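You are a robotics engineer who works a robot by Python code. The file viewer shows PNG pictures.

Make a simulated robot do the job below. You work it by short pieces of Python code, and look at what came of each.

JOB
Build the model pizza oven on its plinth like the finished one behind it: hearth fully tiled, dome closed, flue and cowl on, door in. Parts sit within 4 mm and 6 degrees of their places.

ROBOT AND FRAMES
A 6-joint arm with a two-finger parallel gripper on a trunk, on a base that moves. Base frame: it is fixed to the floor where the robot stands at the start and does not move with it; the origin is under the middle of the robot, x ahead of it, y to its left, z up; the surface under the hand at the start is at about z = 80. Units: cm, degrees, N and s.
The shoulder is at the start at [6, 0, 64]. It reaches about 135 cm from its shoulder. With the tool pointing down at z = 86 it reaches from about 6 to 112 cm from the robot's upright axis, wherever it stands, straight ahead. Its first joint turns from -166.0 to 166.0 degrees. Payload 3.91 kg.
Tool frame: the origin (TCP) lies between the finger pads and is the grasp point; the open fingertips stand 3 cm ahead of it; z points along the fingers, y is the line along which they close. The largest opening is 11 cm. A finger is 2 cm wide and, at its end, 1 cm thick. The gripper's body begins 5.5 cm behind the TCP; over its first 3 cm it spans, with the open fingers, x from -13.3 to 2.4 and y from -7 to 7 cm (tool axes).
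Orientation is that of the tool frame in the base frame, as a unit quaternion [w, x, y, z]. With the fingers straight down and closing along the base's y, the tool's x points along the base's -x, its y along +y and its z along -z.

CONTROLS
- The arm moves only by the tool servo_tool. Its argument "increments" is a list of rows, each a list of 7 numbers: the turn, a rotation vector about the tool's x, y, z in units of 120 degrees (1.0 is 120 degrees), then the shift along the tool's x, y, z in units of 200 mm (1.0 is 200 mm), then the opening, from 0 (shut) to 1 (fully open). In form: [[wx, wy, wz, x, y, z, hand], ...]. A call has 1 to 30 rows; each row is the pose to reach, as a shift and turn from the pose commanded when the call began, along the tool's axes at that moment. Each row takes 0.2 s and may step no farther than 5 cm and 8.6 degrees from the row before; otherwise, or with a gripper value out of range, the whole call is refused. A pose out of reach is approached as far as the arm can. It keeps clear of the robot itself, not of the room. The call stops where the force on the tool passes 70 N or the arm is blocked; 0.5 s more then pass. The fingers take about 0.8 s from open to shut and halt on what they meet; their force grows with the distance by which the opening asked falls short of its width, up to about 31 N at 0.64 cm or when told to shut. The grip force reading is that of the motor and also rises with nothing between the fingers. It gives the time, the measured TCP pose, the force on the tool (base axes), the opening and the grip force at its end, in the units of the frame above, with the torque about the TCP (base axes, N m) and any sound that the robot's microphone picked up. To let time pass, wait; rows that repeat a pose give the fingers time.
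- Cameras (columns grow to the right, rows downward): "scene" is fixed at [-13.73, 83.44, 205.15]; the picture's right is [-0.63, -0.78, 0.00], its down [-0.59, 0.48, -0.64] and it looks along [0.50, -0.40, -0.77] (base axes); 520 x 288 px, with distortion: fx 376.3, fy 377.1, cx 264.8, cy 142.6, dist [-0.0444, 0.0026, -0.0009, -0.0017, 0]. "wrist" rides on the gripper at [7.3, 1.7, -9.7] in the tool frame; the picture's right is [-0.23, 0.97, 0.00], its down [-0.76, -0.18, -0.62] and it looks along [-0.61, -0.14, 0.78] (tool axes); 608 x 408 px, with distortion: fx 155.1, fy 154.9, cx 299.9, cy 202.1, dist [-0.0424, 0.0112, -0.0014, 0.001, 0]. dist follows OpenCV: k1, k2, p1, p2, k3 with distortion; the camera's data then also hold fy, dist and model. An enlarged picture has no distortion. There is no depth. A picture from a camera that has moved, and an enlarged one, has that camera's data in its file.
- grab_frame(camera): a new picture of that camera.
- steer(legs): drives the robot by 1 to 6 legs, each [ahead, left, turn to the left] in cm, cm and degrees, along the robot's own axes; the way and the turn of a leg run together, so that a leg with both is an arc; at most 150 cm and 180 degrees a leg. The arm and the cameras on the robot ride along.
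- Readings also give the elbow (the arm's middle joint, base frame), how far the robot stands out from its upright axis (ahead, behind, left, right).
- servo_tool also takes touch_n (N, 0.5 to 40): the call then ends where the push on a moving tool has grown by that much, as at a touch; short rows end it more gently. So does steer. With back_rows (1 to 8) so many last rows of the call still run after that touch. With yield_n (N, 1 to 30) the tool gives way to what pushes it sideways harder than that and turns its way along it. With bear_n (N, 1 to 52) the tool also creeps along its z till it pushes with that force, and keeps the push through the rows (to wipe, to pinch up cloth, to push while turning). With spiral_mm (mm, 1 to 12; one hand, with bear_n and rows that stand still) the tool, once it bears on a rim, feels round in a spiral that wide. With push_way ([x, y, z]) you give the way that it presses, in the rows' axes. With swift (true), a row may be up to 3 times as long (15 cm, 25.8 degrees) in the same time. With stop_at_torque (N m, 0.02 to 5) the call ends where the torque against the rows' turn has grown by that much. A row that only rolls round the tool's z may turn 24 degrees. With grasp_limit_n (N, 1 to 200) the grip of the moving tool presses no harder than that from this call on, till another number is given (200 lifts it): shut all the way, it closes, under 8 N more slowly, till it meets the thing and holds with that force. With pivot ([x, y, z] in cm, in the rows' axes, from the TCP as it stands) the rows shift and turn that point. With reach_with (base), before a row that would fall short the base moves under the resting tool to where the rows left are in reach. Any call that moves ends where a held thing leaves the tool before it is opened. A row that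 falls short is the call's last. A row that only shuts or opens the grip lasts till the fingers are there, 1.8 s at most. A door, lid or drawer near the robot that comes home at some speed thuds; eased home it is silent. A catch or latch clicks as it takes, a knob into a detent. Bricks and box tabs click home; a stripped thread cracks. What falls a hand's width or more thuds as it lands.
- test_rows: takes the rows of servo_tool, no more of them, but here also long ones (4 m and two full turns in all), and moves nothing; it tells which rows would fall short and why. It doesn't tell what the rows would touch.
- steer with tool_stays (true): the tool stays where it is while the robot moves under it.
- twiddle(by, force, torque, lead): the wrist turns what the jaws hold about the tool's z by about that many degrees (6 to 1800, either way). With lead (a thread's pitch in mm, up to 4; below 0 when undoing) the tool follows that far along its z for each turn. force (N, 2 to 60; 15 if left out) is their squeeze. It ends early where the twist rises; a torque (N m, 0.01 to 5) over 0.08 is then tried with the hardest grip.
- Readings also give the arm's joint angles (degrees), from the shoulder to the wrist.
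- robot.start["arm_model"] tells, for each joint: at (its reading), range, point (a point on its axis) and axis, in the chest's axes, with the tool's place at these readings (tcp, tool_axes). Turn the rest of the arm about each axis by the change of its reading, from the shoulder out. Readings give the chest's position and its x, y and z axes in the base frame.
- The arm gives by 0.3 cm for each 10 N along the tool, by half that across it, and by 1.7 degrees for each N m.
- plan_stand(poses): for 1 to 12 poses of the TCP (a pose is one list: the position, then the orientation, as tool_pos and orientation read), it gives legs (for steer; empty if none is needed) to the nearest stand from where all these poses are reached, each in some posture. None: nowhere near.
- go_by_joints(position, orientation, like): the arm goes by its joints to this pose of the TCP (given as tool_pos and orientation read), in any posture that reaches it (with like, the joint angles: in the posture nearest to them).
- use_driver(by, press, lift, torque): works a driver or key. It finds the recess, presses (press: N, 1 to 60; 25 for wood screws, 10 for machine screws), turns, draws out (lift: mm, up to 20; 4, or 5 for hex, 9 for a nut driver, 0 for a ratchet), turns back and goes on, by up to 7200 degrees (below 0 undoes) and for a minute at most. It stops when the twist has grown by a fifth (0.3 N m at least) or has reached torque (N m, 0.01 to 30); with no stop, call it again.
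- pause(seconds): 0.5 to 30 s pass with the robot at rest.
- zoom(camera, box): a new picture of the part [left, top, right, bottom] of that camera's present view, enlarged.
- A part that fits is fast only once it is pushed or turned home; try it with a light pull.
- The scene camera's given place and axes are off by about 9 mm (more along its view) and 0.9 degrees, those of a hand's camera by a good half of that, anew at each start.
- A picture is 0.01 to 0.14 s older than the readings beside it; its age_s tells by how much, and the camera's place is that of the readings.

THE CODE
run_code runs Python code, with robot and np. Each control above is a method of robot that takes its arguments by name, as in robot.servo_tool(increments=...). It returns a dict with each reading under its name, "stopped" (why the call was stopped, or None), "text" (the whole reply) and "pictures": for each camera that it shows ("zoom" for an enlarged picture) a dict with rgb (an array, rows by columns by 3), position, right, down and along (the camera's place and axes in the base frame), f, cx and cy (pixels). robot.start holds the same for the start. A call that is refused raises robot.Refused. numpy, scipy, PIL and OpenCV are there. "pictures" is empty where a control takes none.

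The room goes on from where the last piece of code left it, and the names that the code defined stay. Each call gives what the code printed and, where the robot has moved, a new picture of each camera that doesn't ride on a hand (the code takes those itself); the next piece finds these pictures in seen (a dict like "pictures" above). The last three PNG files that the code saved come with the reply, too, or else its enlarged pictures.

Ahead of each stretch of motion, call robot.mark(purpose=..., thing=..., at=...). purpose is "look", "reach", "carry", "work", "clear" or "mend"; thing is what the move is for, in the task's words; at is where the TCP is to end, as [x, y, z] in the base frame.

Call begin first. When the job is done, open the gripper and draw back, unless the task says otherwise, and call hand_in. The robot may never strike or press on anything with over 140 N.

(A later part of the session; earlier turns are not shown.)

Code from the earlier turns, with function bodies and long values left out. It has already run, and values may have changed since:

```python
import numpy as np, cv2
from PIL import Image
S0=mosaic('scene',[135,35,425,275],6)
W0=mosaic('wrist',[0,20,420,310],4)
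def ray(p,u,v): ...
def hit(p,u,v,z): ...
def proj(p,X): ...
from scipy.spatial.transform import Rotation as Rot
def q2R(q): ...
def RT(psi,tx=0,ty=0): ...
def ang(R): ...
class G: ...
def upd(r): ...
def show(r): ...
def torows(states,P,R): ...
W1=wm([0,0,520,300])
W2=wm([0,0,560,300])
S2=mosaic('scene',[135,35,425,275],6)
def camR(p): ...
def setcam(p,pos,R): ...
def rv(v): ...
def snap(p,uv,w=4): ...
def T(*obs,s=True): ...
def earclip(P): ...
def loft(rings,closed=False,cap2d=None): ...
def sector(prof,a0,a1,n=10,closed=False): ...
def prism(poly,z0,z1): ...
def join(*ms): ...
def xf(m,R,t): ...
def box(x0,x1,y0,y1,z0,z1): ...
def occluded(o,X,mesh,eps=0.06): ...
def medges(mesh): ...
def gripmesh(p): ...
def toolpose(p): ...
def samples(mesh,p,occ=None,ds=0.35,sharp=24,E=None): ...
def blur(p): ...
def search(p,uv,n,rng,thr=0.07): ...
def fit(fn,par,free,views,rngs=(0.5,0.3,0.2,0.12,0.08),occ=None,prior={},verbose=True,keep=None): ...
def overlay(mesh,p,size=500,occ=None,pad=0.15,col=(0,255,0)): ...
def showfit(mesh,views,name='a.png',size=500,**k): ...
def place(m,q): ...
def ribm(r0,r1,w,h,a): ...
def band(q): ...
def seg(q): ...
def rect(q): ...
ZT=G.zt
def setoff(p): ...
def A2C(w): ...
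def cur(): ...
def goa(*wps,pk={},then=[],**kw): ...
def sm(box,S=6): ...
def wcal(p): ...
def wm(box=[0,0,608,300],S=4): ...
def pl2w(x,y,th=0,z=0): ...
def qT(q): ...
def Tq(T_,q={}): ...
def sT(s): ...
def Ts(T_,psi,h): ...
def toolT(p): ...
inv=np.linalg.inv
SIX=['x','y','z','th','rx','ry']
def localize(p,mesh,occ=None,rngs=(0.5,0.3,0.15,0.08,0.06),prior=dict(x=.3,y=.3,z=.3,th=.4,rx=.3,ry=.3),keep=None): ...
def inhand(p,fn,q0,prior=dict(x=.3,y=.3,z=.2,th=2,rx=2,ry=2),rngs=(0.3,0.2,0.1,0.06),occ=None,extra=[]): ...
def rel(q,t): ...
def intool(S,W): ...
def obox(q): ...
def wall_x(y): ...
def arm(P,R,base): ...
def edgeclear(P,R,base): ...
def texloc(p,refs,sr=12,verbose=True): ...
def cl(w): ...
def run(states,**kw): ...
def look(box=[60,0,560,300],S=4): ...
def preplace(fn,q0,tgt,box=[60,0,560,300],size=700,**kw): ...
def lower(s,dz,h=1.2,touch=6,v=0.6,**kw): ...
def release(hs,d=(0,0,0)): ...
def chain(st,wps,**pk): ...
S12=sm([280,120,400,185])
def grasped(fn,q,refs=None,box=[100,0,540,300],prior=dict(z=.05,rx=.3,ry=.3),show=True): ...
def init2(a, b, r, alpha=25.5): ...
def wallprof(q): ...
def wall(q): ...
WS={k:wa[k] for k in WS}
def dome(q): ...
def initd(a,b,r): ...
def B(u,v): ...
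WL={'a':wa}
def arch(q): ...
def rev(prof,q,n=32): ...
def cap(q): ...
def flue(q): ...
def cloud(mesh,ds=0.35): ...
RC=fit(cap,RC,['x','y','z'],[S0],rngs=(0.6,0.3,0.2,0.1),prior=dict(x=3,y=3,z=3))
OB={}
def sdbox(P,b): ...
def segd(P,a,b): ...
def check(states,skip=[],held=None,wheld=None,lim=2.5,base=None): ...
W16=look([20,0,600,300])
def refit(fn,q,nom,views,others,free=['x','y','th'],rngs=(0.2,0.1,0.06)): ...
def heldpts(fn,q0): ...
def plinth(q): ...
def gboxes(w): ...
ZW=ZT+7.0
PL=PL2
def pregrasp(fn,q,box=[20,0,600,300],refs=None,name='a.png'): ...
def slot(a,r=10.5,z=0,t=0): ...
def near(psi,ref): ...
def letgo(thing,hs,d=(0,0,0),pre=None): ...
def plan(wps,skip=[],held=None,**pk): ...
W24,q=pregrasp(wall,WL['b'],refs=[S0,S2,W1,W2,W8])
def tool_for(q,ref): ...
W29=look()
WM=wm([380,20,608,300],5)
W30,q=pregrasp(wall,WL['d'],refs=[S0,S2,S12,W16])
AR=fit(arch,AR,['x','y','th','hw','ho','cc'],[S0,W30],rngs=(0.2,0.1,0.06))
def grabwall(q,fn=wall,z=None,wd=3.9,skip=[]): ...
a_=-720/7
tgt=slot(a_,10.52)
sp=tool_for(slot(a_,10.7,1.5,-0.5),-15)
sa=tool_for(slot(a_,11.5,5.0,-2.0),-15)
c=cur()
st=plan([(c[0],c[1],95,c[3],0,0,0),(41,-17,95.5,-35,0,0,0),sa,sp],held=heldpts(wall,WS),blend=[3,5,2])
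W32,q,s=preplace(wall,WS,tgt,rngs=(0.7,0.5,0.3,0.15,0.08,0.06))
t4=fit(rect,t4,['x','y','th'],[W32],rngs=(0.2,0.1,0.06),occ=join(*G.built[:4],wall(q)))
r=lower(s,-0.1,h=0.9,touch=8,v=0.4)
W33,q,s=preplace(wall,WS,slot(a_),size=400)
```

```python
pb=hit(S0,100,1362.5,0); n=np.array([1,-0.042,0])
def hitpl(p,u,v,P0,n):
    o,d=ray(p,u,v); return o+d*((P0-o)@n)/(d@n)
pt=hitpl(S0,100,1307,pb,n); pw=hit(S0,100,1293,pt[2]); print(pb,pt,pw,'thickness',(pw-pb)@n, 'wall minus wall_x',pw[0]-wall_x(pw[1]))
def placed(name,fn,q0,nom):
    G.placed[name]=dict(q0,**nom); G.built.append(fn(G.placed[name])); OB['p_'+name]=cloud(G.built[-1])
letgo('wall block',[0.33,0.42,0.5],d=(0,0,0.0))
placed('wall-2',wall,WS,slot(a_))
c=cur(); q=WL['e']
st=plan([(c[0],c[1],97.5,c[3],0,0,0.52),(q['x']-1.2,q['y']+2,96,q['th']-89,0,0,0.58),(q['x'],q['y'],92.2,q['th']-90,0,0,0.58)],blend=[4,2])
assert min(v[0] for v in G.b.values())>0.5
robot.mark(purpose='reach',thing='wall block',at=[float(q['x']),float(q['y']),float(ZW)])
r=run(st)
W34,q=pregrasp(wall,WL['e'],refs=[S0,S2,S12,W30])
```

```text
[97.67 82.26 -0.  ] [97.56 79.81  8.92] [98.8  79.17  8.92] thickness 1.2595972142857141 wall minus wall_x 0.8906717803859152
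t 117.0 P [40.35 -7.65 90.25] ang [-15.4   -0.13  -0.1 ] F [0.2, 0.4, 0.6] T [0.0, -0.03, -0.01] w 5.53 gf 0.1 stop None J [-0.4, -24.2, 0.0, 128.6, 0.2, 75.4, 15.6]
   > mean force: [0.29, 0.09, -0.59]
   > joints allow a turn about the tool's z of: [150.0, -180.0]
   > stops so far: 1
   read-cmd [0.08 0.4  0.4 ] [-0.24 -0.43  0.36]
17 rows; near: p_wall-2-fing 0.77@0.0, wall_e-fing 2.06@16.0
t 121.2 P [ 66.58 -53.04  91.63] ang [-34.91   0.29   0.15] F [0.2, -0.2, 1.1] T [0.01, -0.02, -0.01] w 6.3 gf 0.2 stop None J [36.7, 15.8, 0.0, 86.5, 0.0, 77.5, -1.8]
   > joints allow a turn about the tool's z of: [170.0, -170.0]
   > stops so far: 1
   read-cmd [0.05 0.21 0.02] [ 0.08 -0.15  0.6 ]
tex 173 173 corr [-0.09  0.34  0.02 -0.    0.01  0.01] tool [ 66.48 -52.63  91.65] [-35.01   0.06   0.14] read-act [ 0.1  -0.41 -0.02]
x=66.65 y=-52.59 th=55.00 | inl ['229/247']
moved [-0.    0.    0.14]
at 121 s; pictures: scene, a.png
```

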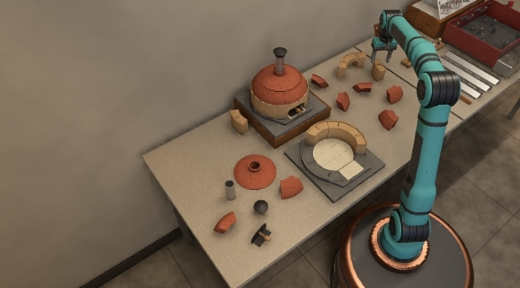

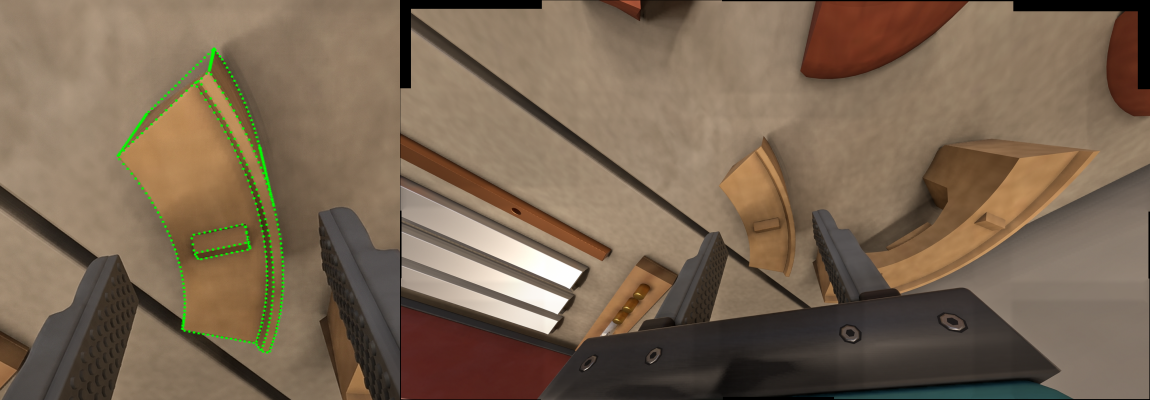

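```python
def rebase(n):
    ws=[Rot.from_matrix(q2R(r_['orientation'])@RT(*C[3:6]).T).as_rotvec(degrees=True) for C,r_ in G.hist[-n:]]
    w=np.mean(ws,0); print('rebase',w,np.std(ws,0)); a0=G.C[3:6].copy(); a=ang(rv(w)@RT(*a0)); a[0]=near(a[0],a0[0]); G.C[3:6]=a; G.aoff=G.aoff-(a-a0)
rebase(5); print(G.aoff)
W35,q=grabwall(q); del OB['wall_e']
a_=360/7; tgt=slot(a_,10.52)
s=tool_for(tgt,-41); sp=tool_for(slot(a_,10.7,1.5,0.5),-41); sa=tool_for(slot(a_,10.7,9.5,1.5),-41); sb=tool_for(slot(a_,10.8,3.5,1.0),-41)
robot.mark(purpose='carry',thing='wall block',at=[float(v) for v in s[:3]])
G.aoff*=0; c=cur()
st=plan([(c[0],c[1],97,c[3],0,0,0),(47,-16,101,-39,0,0,0),(sa[0],sa[1],101,sa[3],0,0,0),sb,sp],held=heldpts(wall,WS),blend=[3,10,2.5,1])
```

```text
rebase [ 0.43  0.27 -0.21] [0.08 0.08 0.15]
[ 0.19 -0.18  0.12]
5 rows; near: wall_e-fing 0.84@4.0
t 123.7 P [ 66.4  -52.96  87.34] ang [-35.02   0.07  -0.14] F [-1.0, 0.9, -0.4] T [0.0, -0.06, 0.03] w 3.92 gf 31.2 stop None J [36.7, 16.4, 0.0, 90.5, 0.0, 72.7, -1.7]
   > mean force: [-0.09, -0.15, -0.13]
   > joints allow a turn about the tool's z of: [170.0, -170.0]
   > stops so far: 1
   read-cmd [-0.31  0.25  0.23] [ 0.17 -0.11 -0.02]
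x=66.87 y=-52.65 z=80.02 th=54.98 rx=0.09 ry=-0.10 | inl ['198/217']
H [-0.21  0.08  7.13] [-0.  1. -0.  1.  0. -0. -0. -0. -1.]
24 rows; near: p_wall0-held 0.61@23.0, plinth-held 0.89@23.0
at 124 s; pictures: scene, 806_zoom.png, 807_zoom.png, 808_zoom.png
```

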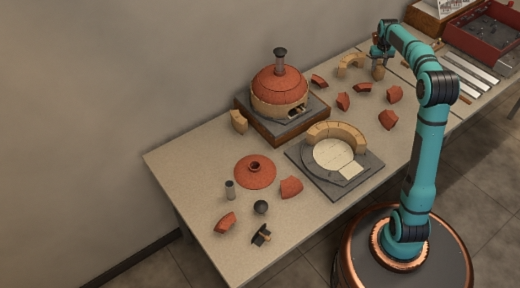

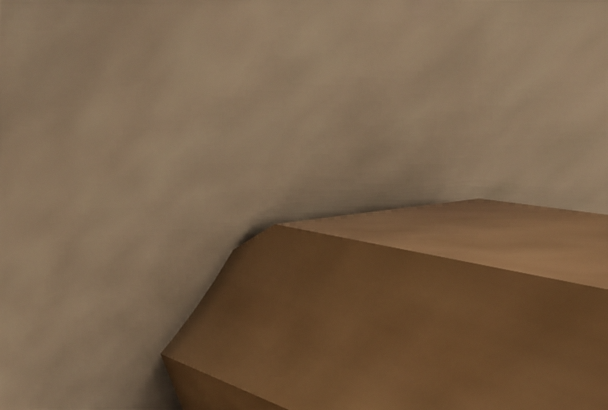

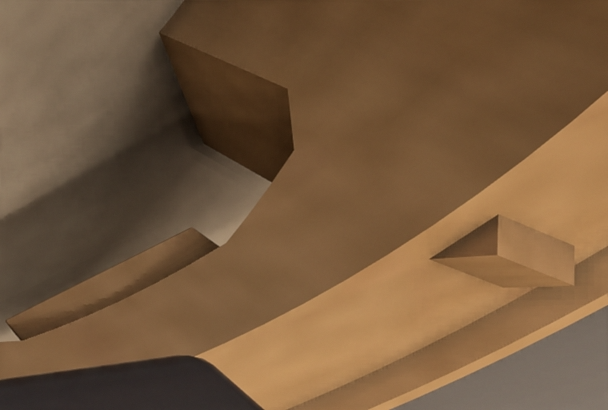

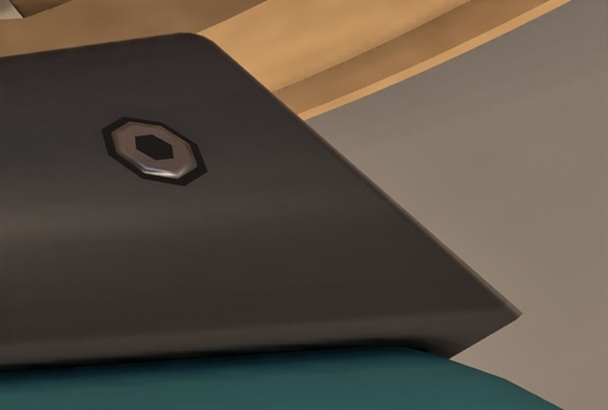

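```python
G.off=np.array([-0.25,0.5,0.2]); c=cur()
st=plan([(c[0],c[1],97,c[3],0,0,0),(47,-16,101,-39,0,0,0),(sa[0],sa[1],101,sa[3],0,0,0),sb,sp],held=heldpts(wall,WS),blend=[3,10,2.5,1])
r=run(st)
W36,q,s=preplace(wall,WS,tgt,rngs=(0.7,0.5,0.3,0.15,0.08,0.06))
```

```text
24 rows; near: p_wall0-held 0.61@23.0, plinth-held 0.89@23.0
t 129.5 P [49.88 10.82 91.94] ang [-40.75   0.03  -0.25] F [0.2, -0.2, -4.8] T [0.03, 0.04, 0.02] w 3.92 gf 30.6 stop None J [-23.4, -10.7, 0.0, 116.6, -0.3, 73.9, 64.2]
   > joints allow a turn about the tool's z of: [100.0, -230.0]
   > stops so far: 1
   read-cmd [-0.09  0.17  0.2 ] [ 0.2  -0.07 -0.17]
x=49.83 y=10.74 z=91.89 th=-0.01 rx=-0.24 ry=-0.20 | inl ['877/1005']
tool [49.95 11.05 91.93] [-40.78  -0.01  -0.09] off [-0.02  0.41  0.19] [ 0.17 -0.11  0.  ] read-act [-0.07 -0.23  0.01]
x=50.17 y=10.96 z=84.81 th=49.19 rx=-0.11 ry=-0.10 | inl ['203/217']
in-hand change [-0.   -0.01  0.01] [-0.11  0.01 -0.01]
error in part axes [ 0.27  0.26  1.49  0.16 -0.11 -0.1 ]
target tool [ 49.98  10.68  90.43 -40.94   0.09   0.02   0.  ] now [ 49.95  11.05  91.93 -40.78  -0.01  -0.09   0.  ]
at 129 s; pictures: scene, a.png
```

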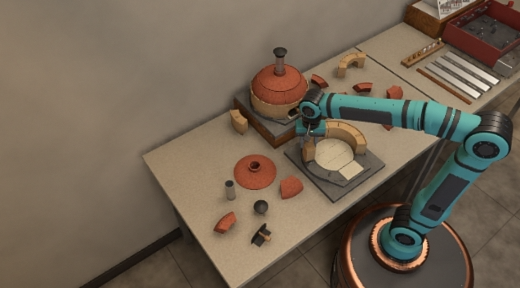

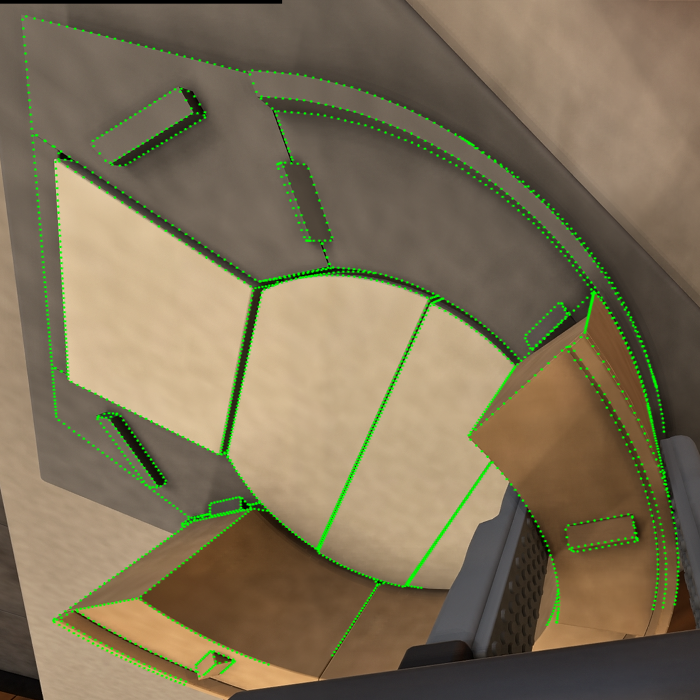

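```python
k='wall-2'; G.placed[k]=refit(wall,G.placed[k],slot(-720/7),[W36],G.built[:-1]); G.built[-1]=wall(G.placed[k])
r=lower(s,-0.1,h=0.9,touch=8,v=0.4)
W37,q,s=preplace(wall,WS,slot(a_),size=300)
```

```text
error in part axes [ 0.01 -0.    0.    0.23  0.    0.  ]
t 130.9 P [49.91 10.43 90.55] ang [-41.22  -0.04  -0.11] F [0.7, -1.8, 1.1] T [-0.03, 0.0, 0.0] w 3.92 gf 30.8 stop None J [-23.0, -10.5, 0.0, 117.9, -0.3, 72.4, 64.2]
   > joints allow a turn about the tool's z of: [100.0, -230.0]
   > stops so far: 1
   read-cmd [-0.1   0.16  0.4 ] [-0.11 -0.24 -0.13]
x=49.89 y=10.34 z=90.47 th=0.06 rx=-0.23 ry=-0.06 | inl ['861/978']
tool [49.96 10.65 90.51] [-41.14   0.04  -0.02] off [-0.05  0.37  0.36] [-0.03 -0.17 -0.04] read-act [-0.05 -0.22  0.04]
x=50.17 y=10.52 z=83.38 th=48.86 rx=-0.16 ry=0.18 | inl ['197/219']
in-hand change [-0.03 -0.02 -0.01] [-0.11  0.23  0.03]
error in part axes [-0.04 -0.03  0.07 -0.17 -0.16  0.18]
target tool [ 49.97  10.67  90.44 -40.97  -0.14   0.14   0.  ] now [ 49.96  10.65  90.51 -41.14   0.04  -0.02   0.  ]
at 131 s; pictures: scene, a.png
```

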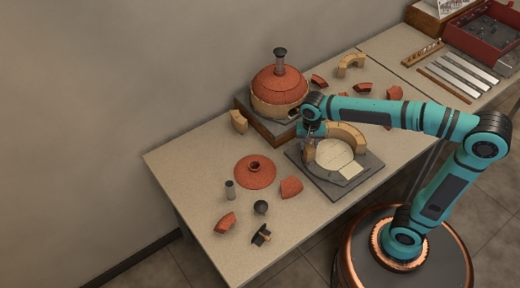

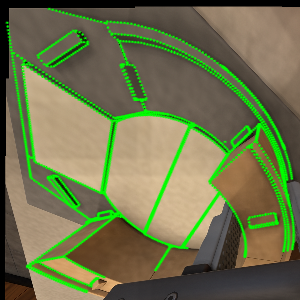

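```python
_letgo=letgo
def dummy(): Image.fromarray(np.zeros((8,8,3),np.uint8)).save('n.png')
letgo('wall block',[0.33,0.42,0.5])
placed('wall1',wall,WS,slot(a_))
c=cur(); q=WL['c']
st=plan([(c[0],c[1],98,c[3],0,0,0.52),(66,24,98,70,0,0,0.56),(q['x']-1.5,q['y']+0.8,96,q['th']+78,0,0,0.56),(q['x'],q['y'],92.2,q['th']+90,0,0,0.56)],blend=[4,8,2],wmax=8.4)
b=check(chain(st[-1:],[(q['x'],q['y'],ZW,q['th']+90,0,0,0.52)]),lim=3.5)
print(robot.test_rows(increments=torows(st[1::2],G.C[:3],RT(*G.C[3:6])))['text'])
```

```text
t 132.8 P [49.9  10.38 90.53] ang [-41.22   0.07  -0.15] F [-0.1, 0.0, 1.4] T [0.0, -0.01, -0.05] w 5.49 gf 0.1 stop None J [-22.9, -10.5, 0.0, 117.9, -0.3, 72.5, 64.1]
   > mean force: [0.04, 0.11, -1.27]
   > joints allow a turn about the tool's z of: [100.0, -230.0]
   > stops so far: 1
   read-cmd [-0.11  0.11  0.38] [-0.11 -0.14 -0.17]
30 rows; near: p_wall1-fing 0.74@0.0, model-fing 0.88@29.0, model-body 1.92@29.0, wall_c-fing 1.99@29.0
4 rows; near: model-fing -0.7@2.5, wall_c-fing 0.84@3.0, model-body 1.46@3.0, model-box 2.74@3.0, edge-arm 3.26@3.0
would fall short: row 12, 13, 14 (row 12: joint 6 at its end (1 is at the shoulder); short by 0.5 cm and 71.0 degrees; another posture of the arm reaches the last pose; with reach_with the robot looks for a place from which the rows are in reach)
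at 133 s; pictures: scene
```

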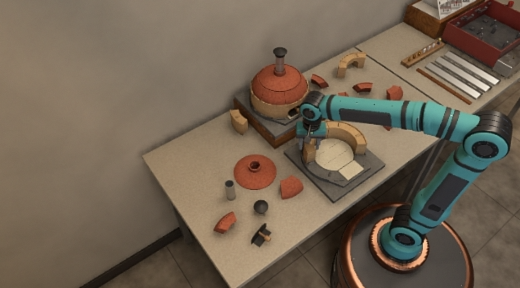

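```python
def torows(states,P,R):
    rows=[]; prev=np.zeros(3)
    for s in states:
        v=Rot.from_matrix(R.T@RT(*s[3:6])).as_rotvec(degrees=True); n=np.linalg.norm(v)
        if n>90:
            v2=v*(1-360/n)
            if np.linalg.norm(v2-prev)<np.linalg.norm(v-prev): v=v2
        prev=v; rows.append([*(v/120),*(R.T@(s[:3]-P)/20),float(np.clip(s[6],0,1))])
    return [[float(v) for v in r] for r in rows]
print(robot.test_rows(increments=torows(st,G.C[:3],RT(*G.C[3:6])))['text'])
S38=sm([215,85,340,150])
def stand(q): return place(join(box(q['x0'],q['x1'],-q['w'],q['w'],0,q['h']),box(q['a0'],q['a1'],-q['v'],q['v'],q['h'],q['h']+q['g'])),q)
print(hit(S38,*proj(S38,hit(S2,873,706,ZT)),ZT))
SD=dict(x=RC['x'],y=RC['y'],z=ZT,th=-2.4,x0=-17,x1=15,w=15.5,h=6,a0=-16,a1=14,v=14.5,g=2)
SD=fit(stand,SD,['x','y','th','x0','w','h','a0','v','g','x1','a1'],[S38,S2,S0,W0,W1],rngs=(1.0,0.6,0.3,0.15),prior=dict(x=0.01,y=0.2),occ=rev([(0.1,-12),(12.6,-12),(12.6,-4),(9.3,0.5),(0.1,3)],RC))
showfit(stand(SD),[S38,W1],size=600,pad=0.02)
```

```text
every row is in reach
[62.66 17.46 80.15]
x=77.90 y=2.08 th=-2.36 x0=-16.01 w=14.91 h=5.72 a0=-15.71 v=14.42 g=1.80 x1=15.18 a1=14.69 | inl ['553/814', '501/814', '390/814', '357/807', '226/282']
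at 133 s; pictures: scene, a.png
```

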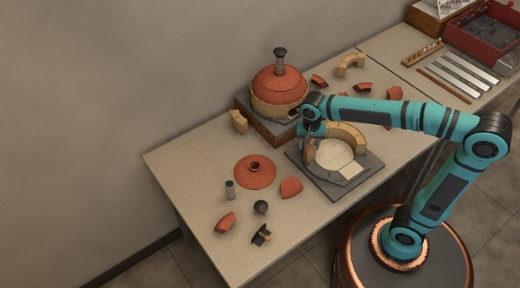

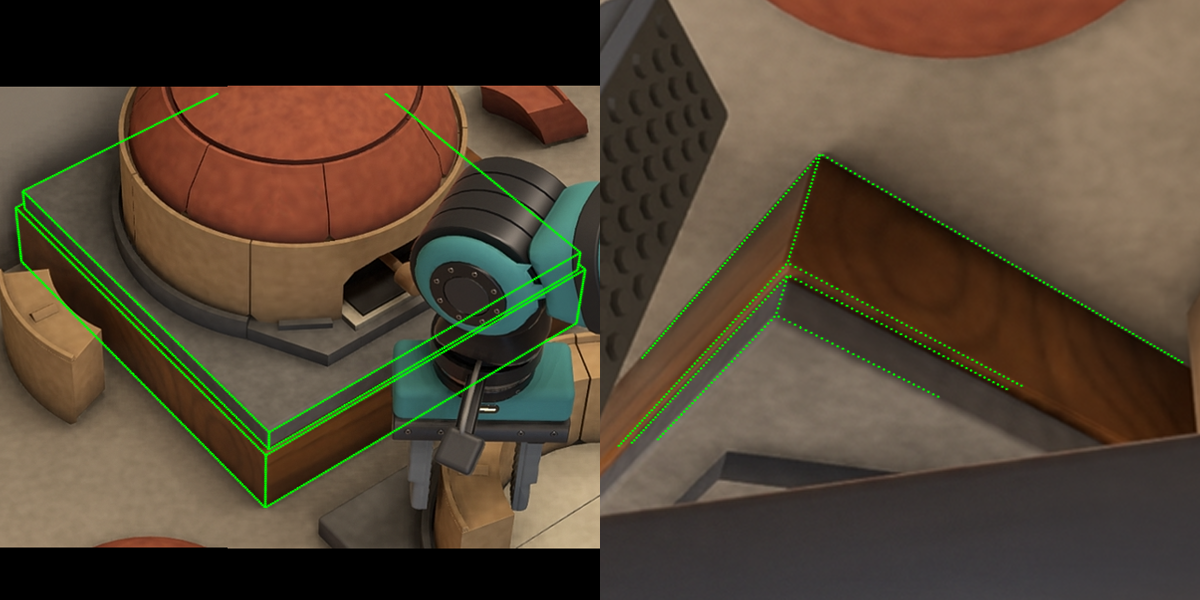

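```python
OB['model']=np.vstack([cloud(rev([(0.1,-13),(13.3,-13),(13.3,-11),(12.5,-10.9),(12.5,-4),(11.3,-2.2),(9.3,0.5),(2.6,3),(3,9),(3,15),(0.1,16)],dict(RC)),0.6),cloud(stand(SD),0.6),cloud(box(60,66,1,4,89.5,93),0.6)])
b=check(chain(st[-1:],[(q['x'],q['y'],ZW,q['th']+90,0,0,0.5)]),lim=3.5)
robot.mark(purpose='reach',thing='wall block',at=[float(q['x']),float(q['y']),float(ZW)])
r=run(st)
W39,q=pregrasp(wall,WL['c'],refs=[S0,S2,W1,W2,W24])
```

```text
4 rows; near: wall_c-fing 0.73@3.0, model-fing 0.95@3.0, model-body 1.82@1.0, model-box 3.13@3.0, edge-arm 3.26@3.0
t 139.3 P [82.17 22.05 91.84] ang [174.27   0.13   0.34] F [-0.3, 0.2, 0.8] T [-0.03, -0.01, 0.02] w 6.09 gf 0.0 stop None J [-21.6, 21.9, 0.0, 77.5, -0.1, 80.0, -152.7]
   > joints allow a turn about the tool's z of: [320.0, -20.0]
   > stops so far: 1
   read-cmd [-0.16  0.27 -0.  ] [ 0.11 -0.03  0.29]
tex 528 527 corr [-0.28  0.09  0.07 -0.05 -0.02  0.11] tool [81.87 22.27 91.89] [174.3    0.15   0.24] read-act [ 0.3  -0.22 -0.05]
x=82.29 y=22.16 th=84.20 | inl ['229/232']
moved [0.01 0.   0.08]
at 139 s; pictures: scene, a.png
```

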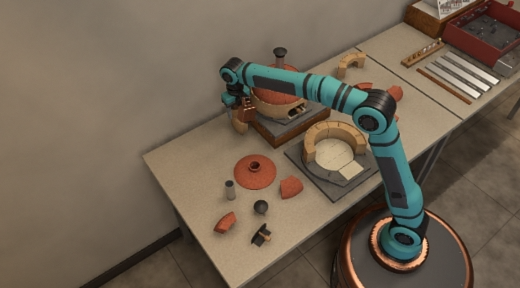

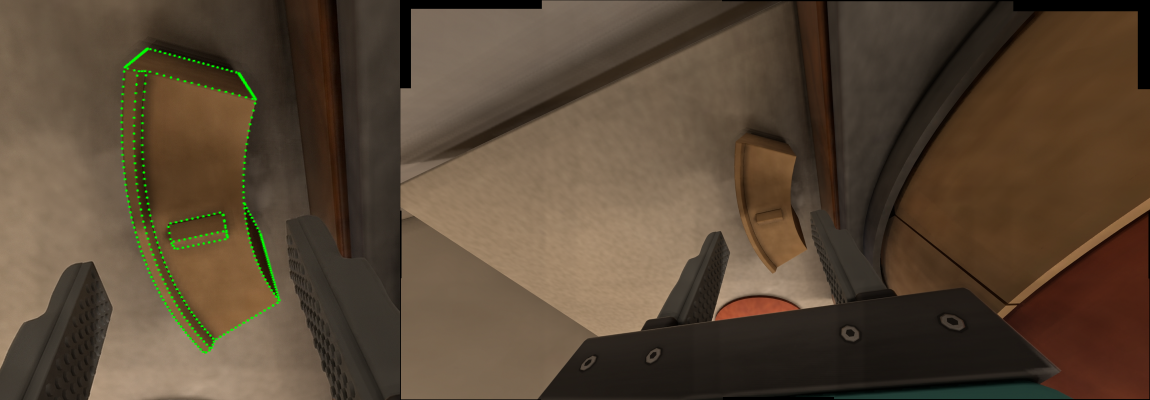

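```python
sd=fit(stand,SD,['w','h','v','g'],[W39,S38],rngs=(0.5,0.3,0.15),keep=lambda X,p:X[:,1]>10)
assert sd['w']<15.3
W40,q=grabwall(q); del OB['wall_c']
a_=720/7; tgt=slot(a_,10.52)
s=tool_for(tgt,190); sp=tool_for(slot(a_,10.7,1.5,0.5),190); sa=tool_for(slot(a_,12.5,4.5,1.5),190)
robot.mark(purpose='carry',thing='wall block',at=[float(v) for v in s[:3]])
G.off=np.array([-0.1,0.4,0.2]); G.aoff*=0; c=cur()
st=plan([(c[0],c[1]+0.6,96,c[3],0,0,0),(52,23,96,186,0,0,0),sa,sp],held=heldpts(wall,WS),blend=[3,8,2])
assert min(v[0] for v in G.b.values())>0.3
r=run(st)
W41,q,s=preplace(wall,WS,tgt,rngs=(0.7,0.5,0.3,0.15,0.08,0.06))
```

```text
w=14.92 h=6.13 v=14.61 g=1.60 | inl ['113/135', '410/501']
5 rows; near: wall_c-fing 0.83@4.0, model-fing 0.87@4.0, model-body 1.82@2.0
t 142.1 P [82.68 21.93 87.24] ang [174.27  -0.11   0.01] F [-1.4, -0.5, 1.6] T [0.07, -0.06, -0.01] w 3.93 gf 31.5 stop None J [-21.3, 23.1, 0.0, 80.6, -0.1, 76.1, -152.8]
   > mean force: [-1.14, -0.68, 0.57]
   > joints allow a turn about the tool's z of: [320.0, -20.0]
   > stops so far: 1
   read-cmd [-0.07  0.27  0.14] [ 0.2  -0.13  0.21]
x=82.14 y=22.20 z=80.01 th=84.29 rx=0.01 ry=0.17 | inl ['164/177']
H [-0.16 -0.03  7.14] [-0. -1.  0. -1.  0. -0.  0. -0. -1.]
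16 rows; near: p_wall1-held 0.32@12.5, plinth-held 0.89@15.0, model-fing 1.6@0.0, model-body 1.77@0.0, p_wall1-fing 1.77@12.0, model-held 2.33@0.0
t 145.6 P [40.9  12.75 91.82] ang [190.44  -0.01   0.11] F [0.0, -0.3, -4.7] T [-0.02, -0.01, 0.0] w 3.93 gf 30.9 stop None J [-30.8, -17.9, 0.0, 122.6, -0.1, 75.0, -159.7]
   > joints allow a turn about the tool's z of: [330.0, -10.0]
   > stops so far: 1
   read-cmd [-0.22  0.09  0.07] [ 0.06 -0.18  0.11]
x=40.98 y=12.59 z=91.77 th=-0.03 rx=0.07 ry=0.04 | inl ['611/687']
tool [40.8  12.99 91.73] [190.48  -0.06   0.06] off [-0.32  0.33 -0.02] [ 0.1  -0.23  0.05] read-act [ 0.1  -0.24  0.09]
x=40.68 y=13.00 z=84.59 th=100.31 rx=-0.28 ry=0.14 | inl ['162/178']
in-hand change [ 0.02 -0.04 -0.01] [-0.22 -0.09 -0.25]
error in part axes [ 0.14  0.68  1.27 -0.15 -0.28  0.14]
target tool [ 41.54  12.96  90.46 190.63   0.08  -0.22   0.  ] now [ 40.8   12.99  91.73 190.48  -0.06   0.06   0.  ]
at 146 s; pictures: scene, a.png
```

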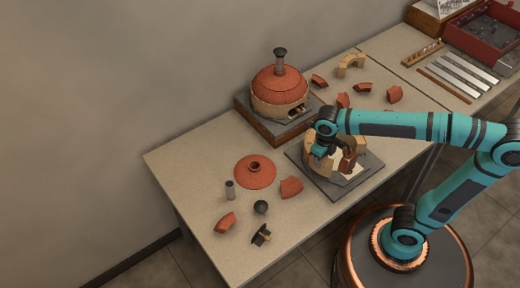

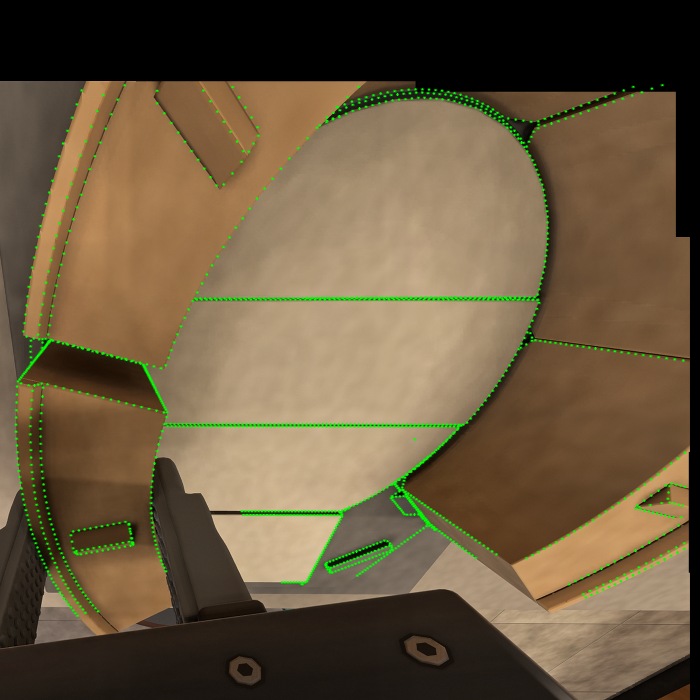

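```python
NOM={'wall-1':slot(-360/7),'wall0':slot(0),'wall-2':slot(-720/7),'wall1':slot(360/7)}
def refit_all(views,names,extra=[],fnm=lambda k:wall,rngs=(0.15,0.1,0.06)):
    keys=list(G.placed)
    for k in names:
        i=5+keys.index(k); print(k,end=' ')
        G.placed[k]=refit(fnm(k),G.placed[k],NOM[k],views,G.built[:i]+G.built[i+1:]+extra,rngs=rngs); G.built[i]=fnm(k)(G.placed[k])
S41=sm([295,112,380,190])
refit_all([W41,S41],['wall-2','wall-1','wall0','wall1'],[wall(q)])
s=tool_for(slot(a_,10.52,0,-0.02),190)
r=lower(s,-0.08,h=0.9,touch=8,v=0.4)
W42,q,s=preplace(wall,WS,slot(a_),size=300)
```

```text
wall-2 error in part axes [-0.   -0.01  0.    0.14  0.    0.  ]
wall-1 error in part axes [-0.08 -0.02  0.   -0.38  0.    0.  ]
wall0 error in part axes [0.02 0.07 0.   0.32 0.   0.  ]
wall1 error in part axes [-0.03 -0.    0.   -0.47  0.    0.  ]
t 147.4 P [41.87 12.79 90.49] ang [190.33   0.13  -0.22] F [-1.1, -0.7, -3.3] T [-0.06, -0.02, -0.06] w 3.93 gf 30.7 stop None J [-30.0, -16.7, 0.0, 123.1, 0.2, 73.6, -160.5]
   > joints allow a turn about the tool's z of: [330.0, -10.0]
   > stops so far: 1
   read-cmd [-0.    0.15  0.09] [-0.2  -0.18  0.05]
x=42.10 y=12.78 z=90.43 th=-0.35 rx=0.09 ry=0.44 | inl ['409/541']
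tool [41.61 12.96 90.46] [190.71   0.1    0.22] off [-0.26  0.32  0.07] [ 0.18 -0.21  0.49] read-act [ 0.26 -0.17  0.03]
x=41.57(±0.04) y=13.11(±0.06) z=83.35 th=100.56 rx=-0.90(±0.31) ry=-0.89(±0.46) | inl ['117/132']
in-hand change [ 0.1  -0.08  0.03] [-0.46 -0.87  0.  ]
error in part axes [ 0.1  -0.21  0.04  0.09 -0.9  -0.89]
target tool [ 41.52  12.95  90.42 190.62  -0.78  -0.68   0.  ] now [ 41.61  12.96  90.46 190.71   0.1    0.22   0.  ]
at 147 s; pictures: scene, a.png
```

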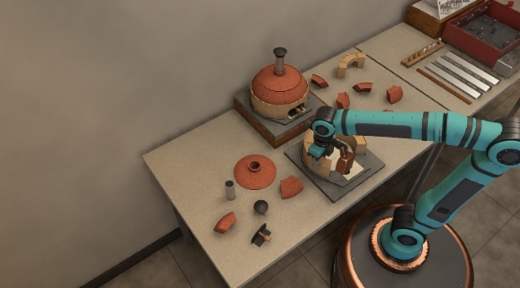

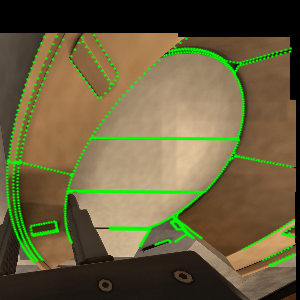

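```python
S42=sm([295,112,380,190])
localize(W42,join(*G.built[:6],G.built[7]),occ=join(wall(q),G.built[6],G.built[8]),rngs=(0.3,0.15,0.08,0.06))
q=fit(wall,dict(WS,**slot(a_)),SIX,[W42,S42],rngs=(0.2,0.1,0.06),occ=join(*G.built),prior=dict(rx=.5,ry=.5,z=.1)); rel(q,slot(a_))
refit_all([W42,S42],['wall0','wall1'],[wall(q)])
Image.fromarray(np.hstack([cv2.resize(W42['rgb'][:1150,400:1900],(652,500),interpolation=cv2.INTER_AREA),cv2.resize(S42['rgb'],(500*S42['rgb'].shape[1]//S42['rgb'].shape[0],500))])).save('a.png')
```

```text
x=41.47 y=12.97 z=90.39 th=0.35 rx=-0.23 ry=-0.42 | inl ['390/424']
tool [41.76 12.95 90.54] [190.36   0.4   -0.15] off [-0.11  0.31  0.14] [-0.17  0.08  0.12] read-act [ 0.11 -0.16 -0.05]
x=41.53 y=12.99 z=83.34 th=100.29 rx=0.25 ry=-0.06 | inl ['115/131', '140/181']
error in part axes [-0.01 -0.15  0.03 -0.17  0.25 -0.06]
wall0 error in part axes [0.03 0.08 0.   0.22 0.   0.  ]
wall1 error in part axes [ 0.04 -0.13  0.   -0.41  0.    0.  ]
at 147 s; pictures: a.png
```

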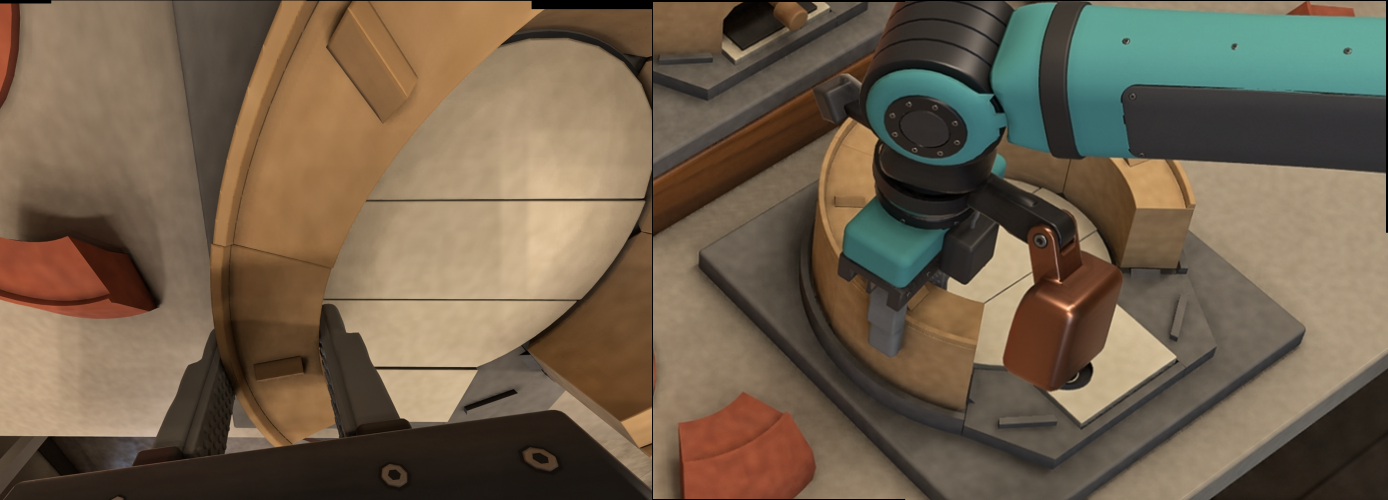

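```python
letgo('wall block',[0.33,0.42,0.5],d=(-0.05,0,0))
placed('wall2',wall,WS,slot(a_,10.5,0,-0.12)); NOM['wall2']=slot(a_)
c=cur(); q=AR
st=plan([(c[0],c[1],98,c[3],0,0,0.52),(56,-18,98,140,0,0,0.56),(q['x']-1.5,q['y']+1.5,96,q['th']+94,0,0,0.58),(q['x'],q['y'],92.4,q['th']+90,0,0,0.58)],blend=[4,10,2])
b=check(chain(st[-1:],[(q['x'],q['y'],ZW,q['th']+90,0,0,0.52)]),lim=3.5)
print(robot.test_rows(increments=torows(st,G.C[:3],RT(*G.C[3:6])))['text'])
assert sorted(v[0] for k,v in G.b.items() if v[1]>2.5)[0]>1.5
robot.mark(purpose='reach',thing='arch',at=[float(q['x']),float(q['y']),float(ZW)])
r=run(st)
W43,q=pregrasp(arch,AR,refs=[S0,S2,W30,W34])
```

```text
t 148.6 P [41.74 12.95 90.45] ang [190.33   0.02  -0.23] F [-0.2, -0.2, -0.2] T [0.02, 0.0, 0.01] w 5.52 gf 0.1 stop None J [-30.2, -16.6, 0.0, 123.1, 0.2, 73.6, -160.2]
   > mean force: [0.1, 0.07, -0.37]
   > joints allow a turn about the tool's z of: [330.0, -10.0]
   > stops so far: 1
   read-cmd [-0.08  0.31  0.05] [-0.2  -0.29  0.04]
22 rows; near: p_wall2-fing 0.75@0.0, arch-fing 2.22@21.0, p_wall1-fing 2.25@0.5
4 rows; near: arch-fing 0.83@3.0, edge-arm 2.95@3.0
every row is in reach
t 154.0 P [ 80.05 -45.63  92.28] ang [87.89  0.16 -0.33] F [0.2, 0.3, 0.3] T [-0.01, 0.01, 0.0] w 6.34 gf 0.0 stop None J [27.2, 23.3, 0.0, 75.0, 0.4, 81.4, -115.0]
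   > joints allow a turn about the tool's z of: [280.0, -50.0]
   > stops so far: 1
   read-cmd [-0.05  0.25  0.02] [ 0.22  0.24 -0.21]
tex 162 162 corr [-0.2   0.48  0.06 -0.17 -0.09  0.06] tool [ 79.87 -45.18  92.31] [87.73  0.25 -0.29] read-act [ 0.18 -0.45 -0.03]
x=79.98 y=-45.57 th=-2.54 | inl ['309/337']
moved [-0.01 -0.01 -0.04]
at 154 s; pictures: scene, a.png
```

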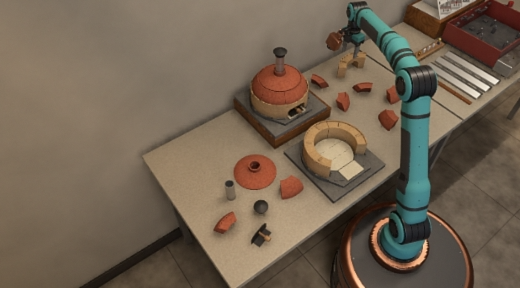

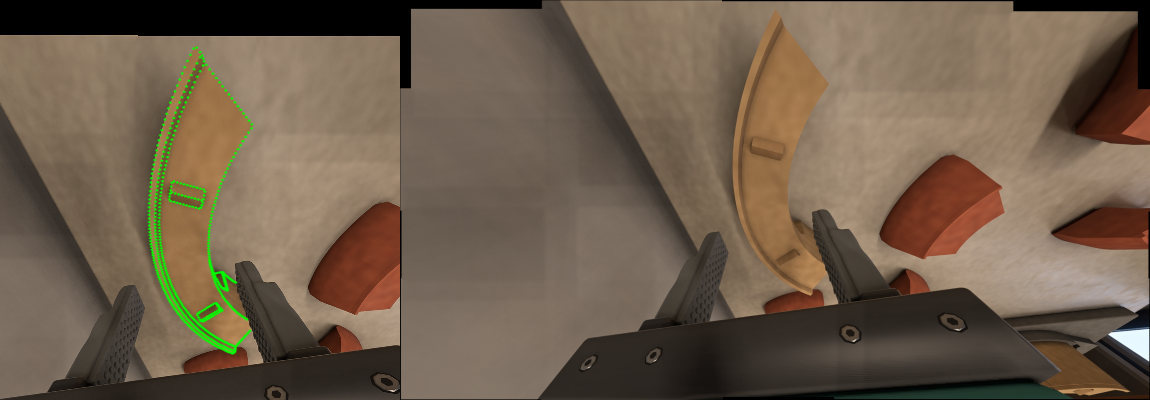

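```python
S43=sm([295,112,380,190]); refit_all([S43],['wall-2','wall-1','wall0','wall1','wall2'])
W44,q=grabwall(q,fn=arch); del OB['arch']
AS={k:AR[k] for k in list(WS)+['hw','ho','cc']}
tgt=slot(180,10.48,0,0.02)
s=tool_for(tgt,-92); sp=tool_for(slot(180,11.3,1.3),-92); sa=tool_for(slot(180,13.2,5),-92); sb=tool_for(slot(180,13.2,10),-92)
robot.mark(purpose='carry',thing='arch',at=[float(v) for v in s[:3]])
G.off=np.array([-0.15,0.4,0.1]); G.aoff*=0; c=cur()
st=plan([(c[0],c[1],99,c[3],0,0,0),(36,-7,101,-70,0,0,0),sb,sa,sp],held=heldpts(arch,AS),blend=[3.5,5,2,1.5],wmax=8.3)
print(robot.test_rows(increments=torows(st[:30],G.C[:3],RT(*G.C[3:6])))['text']); dummy()
```

```text
wall-2 error in part axes [-0.03  0.01  0.    0.43  0.    0.  ]
wall-1 error in part axes [-0.06 -0.01  0.    0.11  0.    0.  ]
wall0 error in part axes [ 0.04  0.07  0.   -0.19  0.    0.  ]
wall1 error in part axes [ 0.04 -0.11  0.   -0.42  0.    0.  ]
wall2 error in part axes [ 0.02 -0.13  0.   -0.07  0.    0.  ]
5 rows; near: arch-fing 0.84@4.0
t 156.3 P [ 80.18 -45.81  87.31] ang [87.57 -0.16  0.  ] F [-0.1, 0.6, 0.0] T [0.11, 0.15, 0.02] w 3.99 gf 31.2 stop None J [27.1, 24.2, 0.0, 78.9, 0.0, 76.8, -114.6]
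   > mean force: [-0.57, 0.21, -0.01]
   > joints allow a turn about the tool's z of: [280.0, -50.0]
   > stops so far: 1
   read-cmd [-0.04  0.46  0.21] [ 0.16  0.17 -0.17]
x=80.04 y=-45.78 z=80.02 th=-2.71 rx=0.04 ry=0.05 | inl ['180/189']
H [ 0.2  -0.07  7.13] [ 0. -1.  0. -1. -0. -0.  0. -0. -1.]
29 rows; near: p_wall-2-held 0.69@28.0, p_wall2-held 0.8@28.0, plinth-held 1.3@28.0
every row is in reach
at 156 s; pictures: scene, n.png
```

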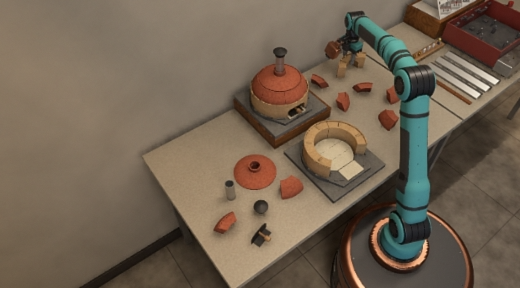

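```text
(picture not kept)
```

```python
sp=tool_for(slot(180,11.6,1.4),-92)
st=plan([(c[0],c[1],99,c[3],0,0,0),(36,-7,101,-70,0,0,0),sb,sa,sp],held=heldpts(arch,AS),blend=[3.5,5,2,1.5],wmax=8.3)
r=run(st)
W45,q,s=preplace(arch,AS,tgt,rngs=(0.7,0.5,0.3,0.15,0.08,0.06))
S45=sm([295,112,380,200])
q2=fit(arch,q,SIX,[W45,S45],rngs=(0.2,0.1,0.06),occ=join(*G.built)); rel(q2,tgt)
Image.fromarray(overlay(arch(q2),S45,500,pad=0.3)).save('b.png')
```

```text
29 rows; near: p_wall-2-held 0.93@28.0, p_wall2-held 1.04@28.0, plinth-held 1.4@28.0
t 163.2 P [31.89  2.74 91.73] ang [-92.11  -0.16   0.  ] F [0.2, -0.4, -6.2] T [0.02, 0.1, -0.02] w 4.0 gf 30.7 stop None J [-22.5, -31.3, 0.0, 131.1, 0.0, 80.2, 114.6]
   > joints allow a turn about the tool's z of: [50.0, -280.0]
   > stops so far: 1
   read-cmd [-0.03  0.22 -0.02] [ 0.12 -0.22 -0.03]
x=31.73 y=2.66 z=91.72 th=-0.11 rx=-0.02 ry=-0.18 | inl ['453/512']
tool [31.87  2.84 91.7 ] [-92.16   0.18  -0.09] off [-0.05  0.32 -0.05] [ 0.07  0.12 -0.12] read-act [ 0.02 -0.1   0.03]
x=31.77 y=3.00 z=84.57 th=177.32 rx=0.40 ry=-0.27 | inl ['182/189']
in-hand change [0.01 0.04 0.  ] [ 0.28 -0.15 -0.35]
error in part axes [ 1.04  0.11  1.26 -0.28  0.4  -0.27]
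target tool [ 32.89   2.86  90.44 -91.87  -0.1    0.31   0.  ] now [ 31.87   2.84  91.7  -92.16   0.18  -0.09   0.  ]
x=31.74 y=3.01 z=84.54 th=177.19 rx=0.44 ry=-0.45 | inl ['178/191', '287/442']
error in part axes [ 1.08  0.1   1.23 -0.41  0.44 -0.45]
at 163 s; pictures: scene, a.png, b.png
```

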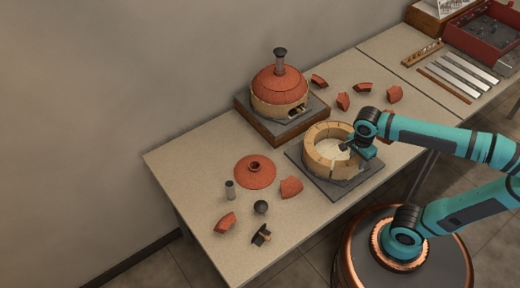

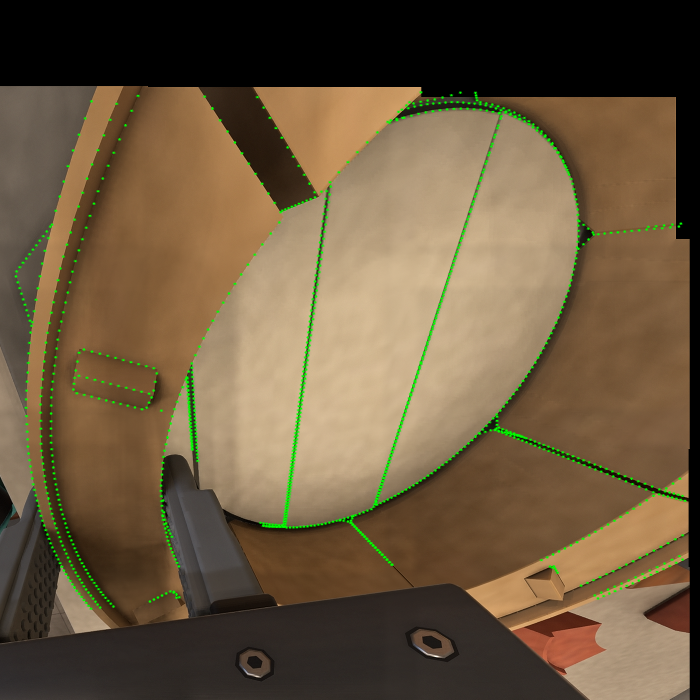

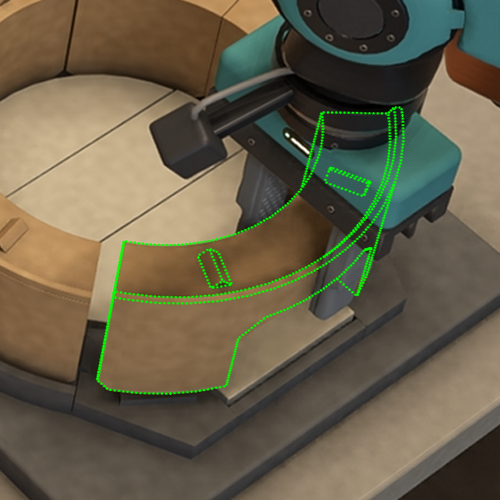

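```python
s1=tool_for(slot(180,10.53,0.72,0.0),-92); s0=tool_for(slot(180,10.9,0.9,0.0),-92)
r=goa(s0,s1,pk=dict(vmax=0.4,blend=0.2),touch_n=6)
def pp2(fn,q0,tgt,sbox=[295,112,380,200],size=400):
    p=look(); env=join(*G.built); localize(p,env,occ=fn(Tq(toolT(p)@G.H,q0)),rngs=(0.3,0.15,0.08,0.06))
    S=sm(sbox); q=Tq(toolT(p)@G.H,q0)
    occ=join(env,gripmesh(p))
    q=fit(fn,q,SIX,[p,S],rngs=(0.2,0.1,0.06),occ=occ,prior=dict(x=.2,y=.2,z=.2,th=1,rx=1,ry=1)); rel(q,tgt)
    H=inv(toolT(p))@qT(q); D_=inv(G.H)@H; print('in-hand change',D_[:3,3],Rot.from_matrix(D_[:3,:3]).as_rotvec(degrees=True)); G.H=H
    Image.fromarray(np.hstack([overlay(join(env,fn(q)),p,size,pad=0.02),overlay(fn(q),S,size,pad=0.3,occ=occ)])).save('a.png')
    s=tool_for(tgt,G.C[3]); print('target tool',s,'now',cur()); G.S=S; return p,q,s
W46,q,s=pp2(arch,AS,tgt)
```

```text
t 164.5 P [32.72  2.81 91.2 ] ang [-92.11  -0.48   0.33] F [-0.5, -0.4, -6.3] T [-0.01, 0.11, -0.03] w 4.0 gf 30.5 stop None J [-22.0, -30.5, 0.0, 131.2, 0.1, 78.6, 114.1]
   > joints allow a turn about the tool's z of: [50.0, -280.0]
   > stops so far: 1
   read-cmd [-0.16  0.25 -0.01] [-0.16 -0.26 -0.1 ]
x=32.66 y=2.72 z=91.11 th=-0.00 rx=-0.09 ry=-0.34 | inl ['454/493']
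tool [32.81  3.   91.24] [-92.18  -0.17   0.3 ] off [-0.07  0.44  0.03] [-0.23  0.05 -0.14] read-act [-0.09 -0.19 -0.04]
x=32.73 y=3.17 z=84.04 th=177.25 rx=0.27 ry=0.04 | inl ['156/191', '205/217']
error in part axes [ 0.09 -0.1   0.73 -0.35  0.27  0.04]
in-hand change [ 0.03  0.04 -0.07] [ 0.25 -0.03 -0.05]
target tool [ 32.91   2.86  90.51 -91.83  -0.13   0.57   0.  ] now [ 32.81   3.    91.24 -92.18  -0.17   0.3    0.  ]
at 165 s; pictures: scene, a.png
```

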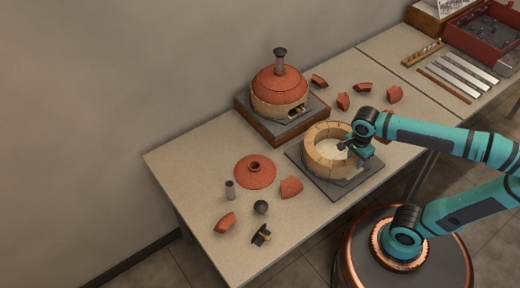

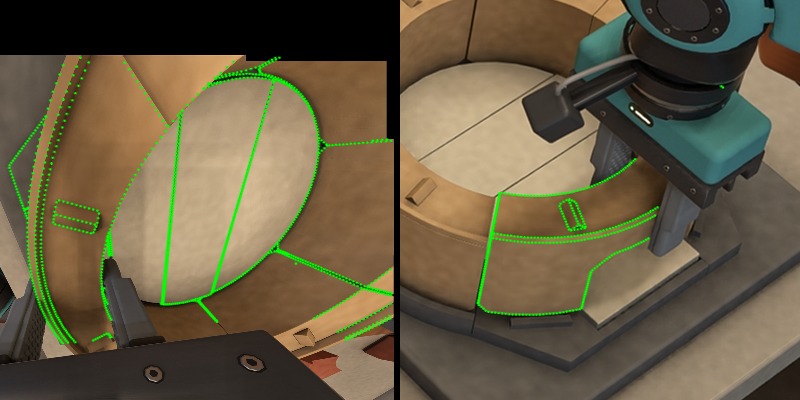

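```python
c=cur(); s2=c.copy(); s2[0]+=0.1; s2[1]-=0.1; s2[3]+=0.2; s2[2]=s[2]
r=lower(s2,-0.06,h=0.68,touch=8,v=0.25)
W47,q,s=pp2(arch,AS,slot(180))
```

```text
t 165.8 P [32.83  2.7  90.46] ang [-91.78  -0.32   0.33] F [-0.8, 0.0, -5.8] T [0.05, 0.1, 0.0] w 4.0 gf 30.2 stop None J [-21.6, -30.2, 0.0, 131.8, 0.1, 77.9, 113.2]
   > joints allow a turn about the tool's z of: [60.0, -280.0]
   > stops so far: 1
   read-cmd [-0.15  0.24  0.04] [-0.04 -0.1  -0.11]
x=32.85 y=2.53 z=90.50 th=-0.02 rx=-0.09 ry=-0.32 | inl ['426/480']
tool [32.97  2.87 90.53] [-91.71  -0.02   0.27] off [-0.01  0.41  0.11] [ 0.04  0.21 -0.17] read-act [-0.14 -0.17 -0.07]
x=32.89 y=3.04 z=83.37 th=177.68 rx=0.33 ry=-0.04 | inl ['174/191', '195/207']
error in part axes [-0.09  0.04  0.06  0.08  0.33 -0.04]
in-hand change [-0.02 -0.01  0.04] [ 0.03  0.07 -0.04]
target tool [ 32.88   2.87  90.47 -91.79  -0.06   0.6    0.  ] now [ 32.97   2.87  90.53 -91.71  -0.02   0.27   0.  ]
at 166 s; pictures: scene, a.png
```

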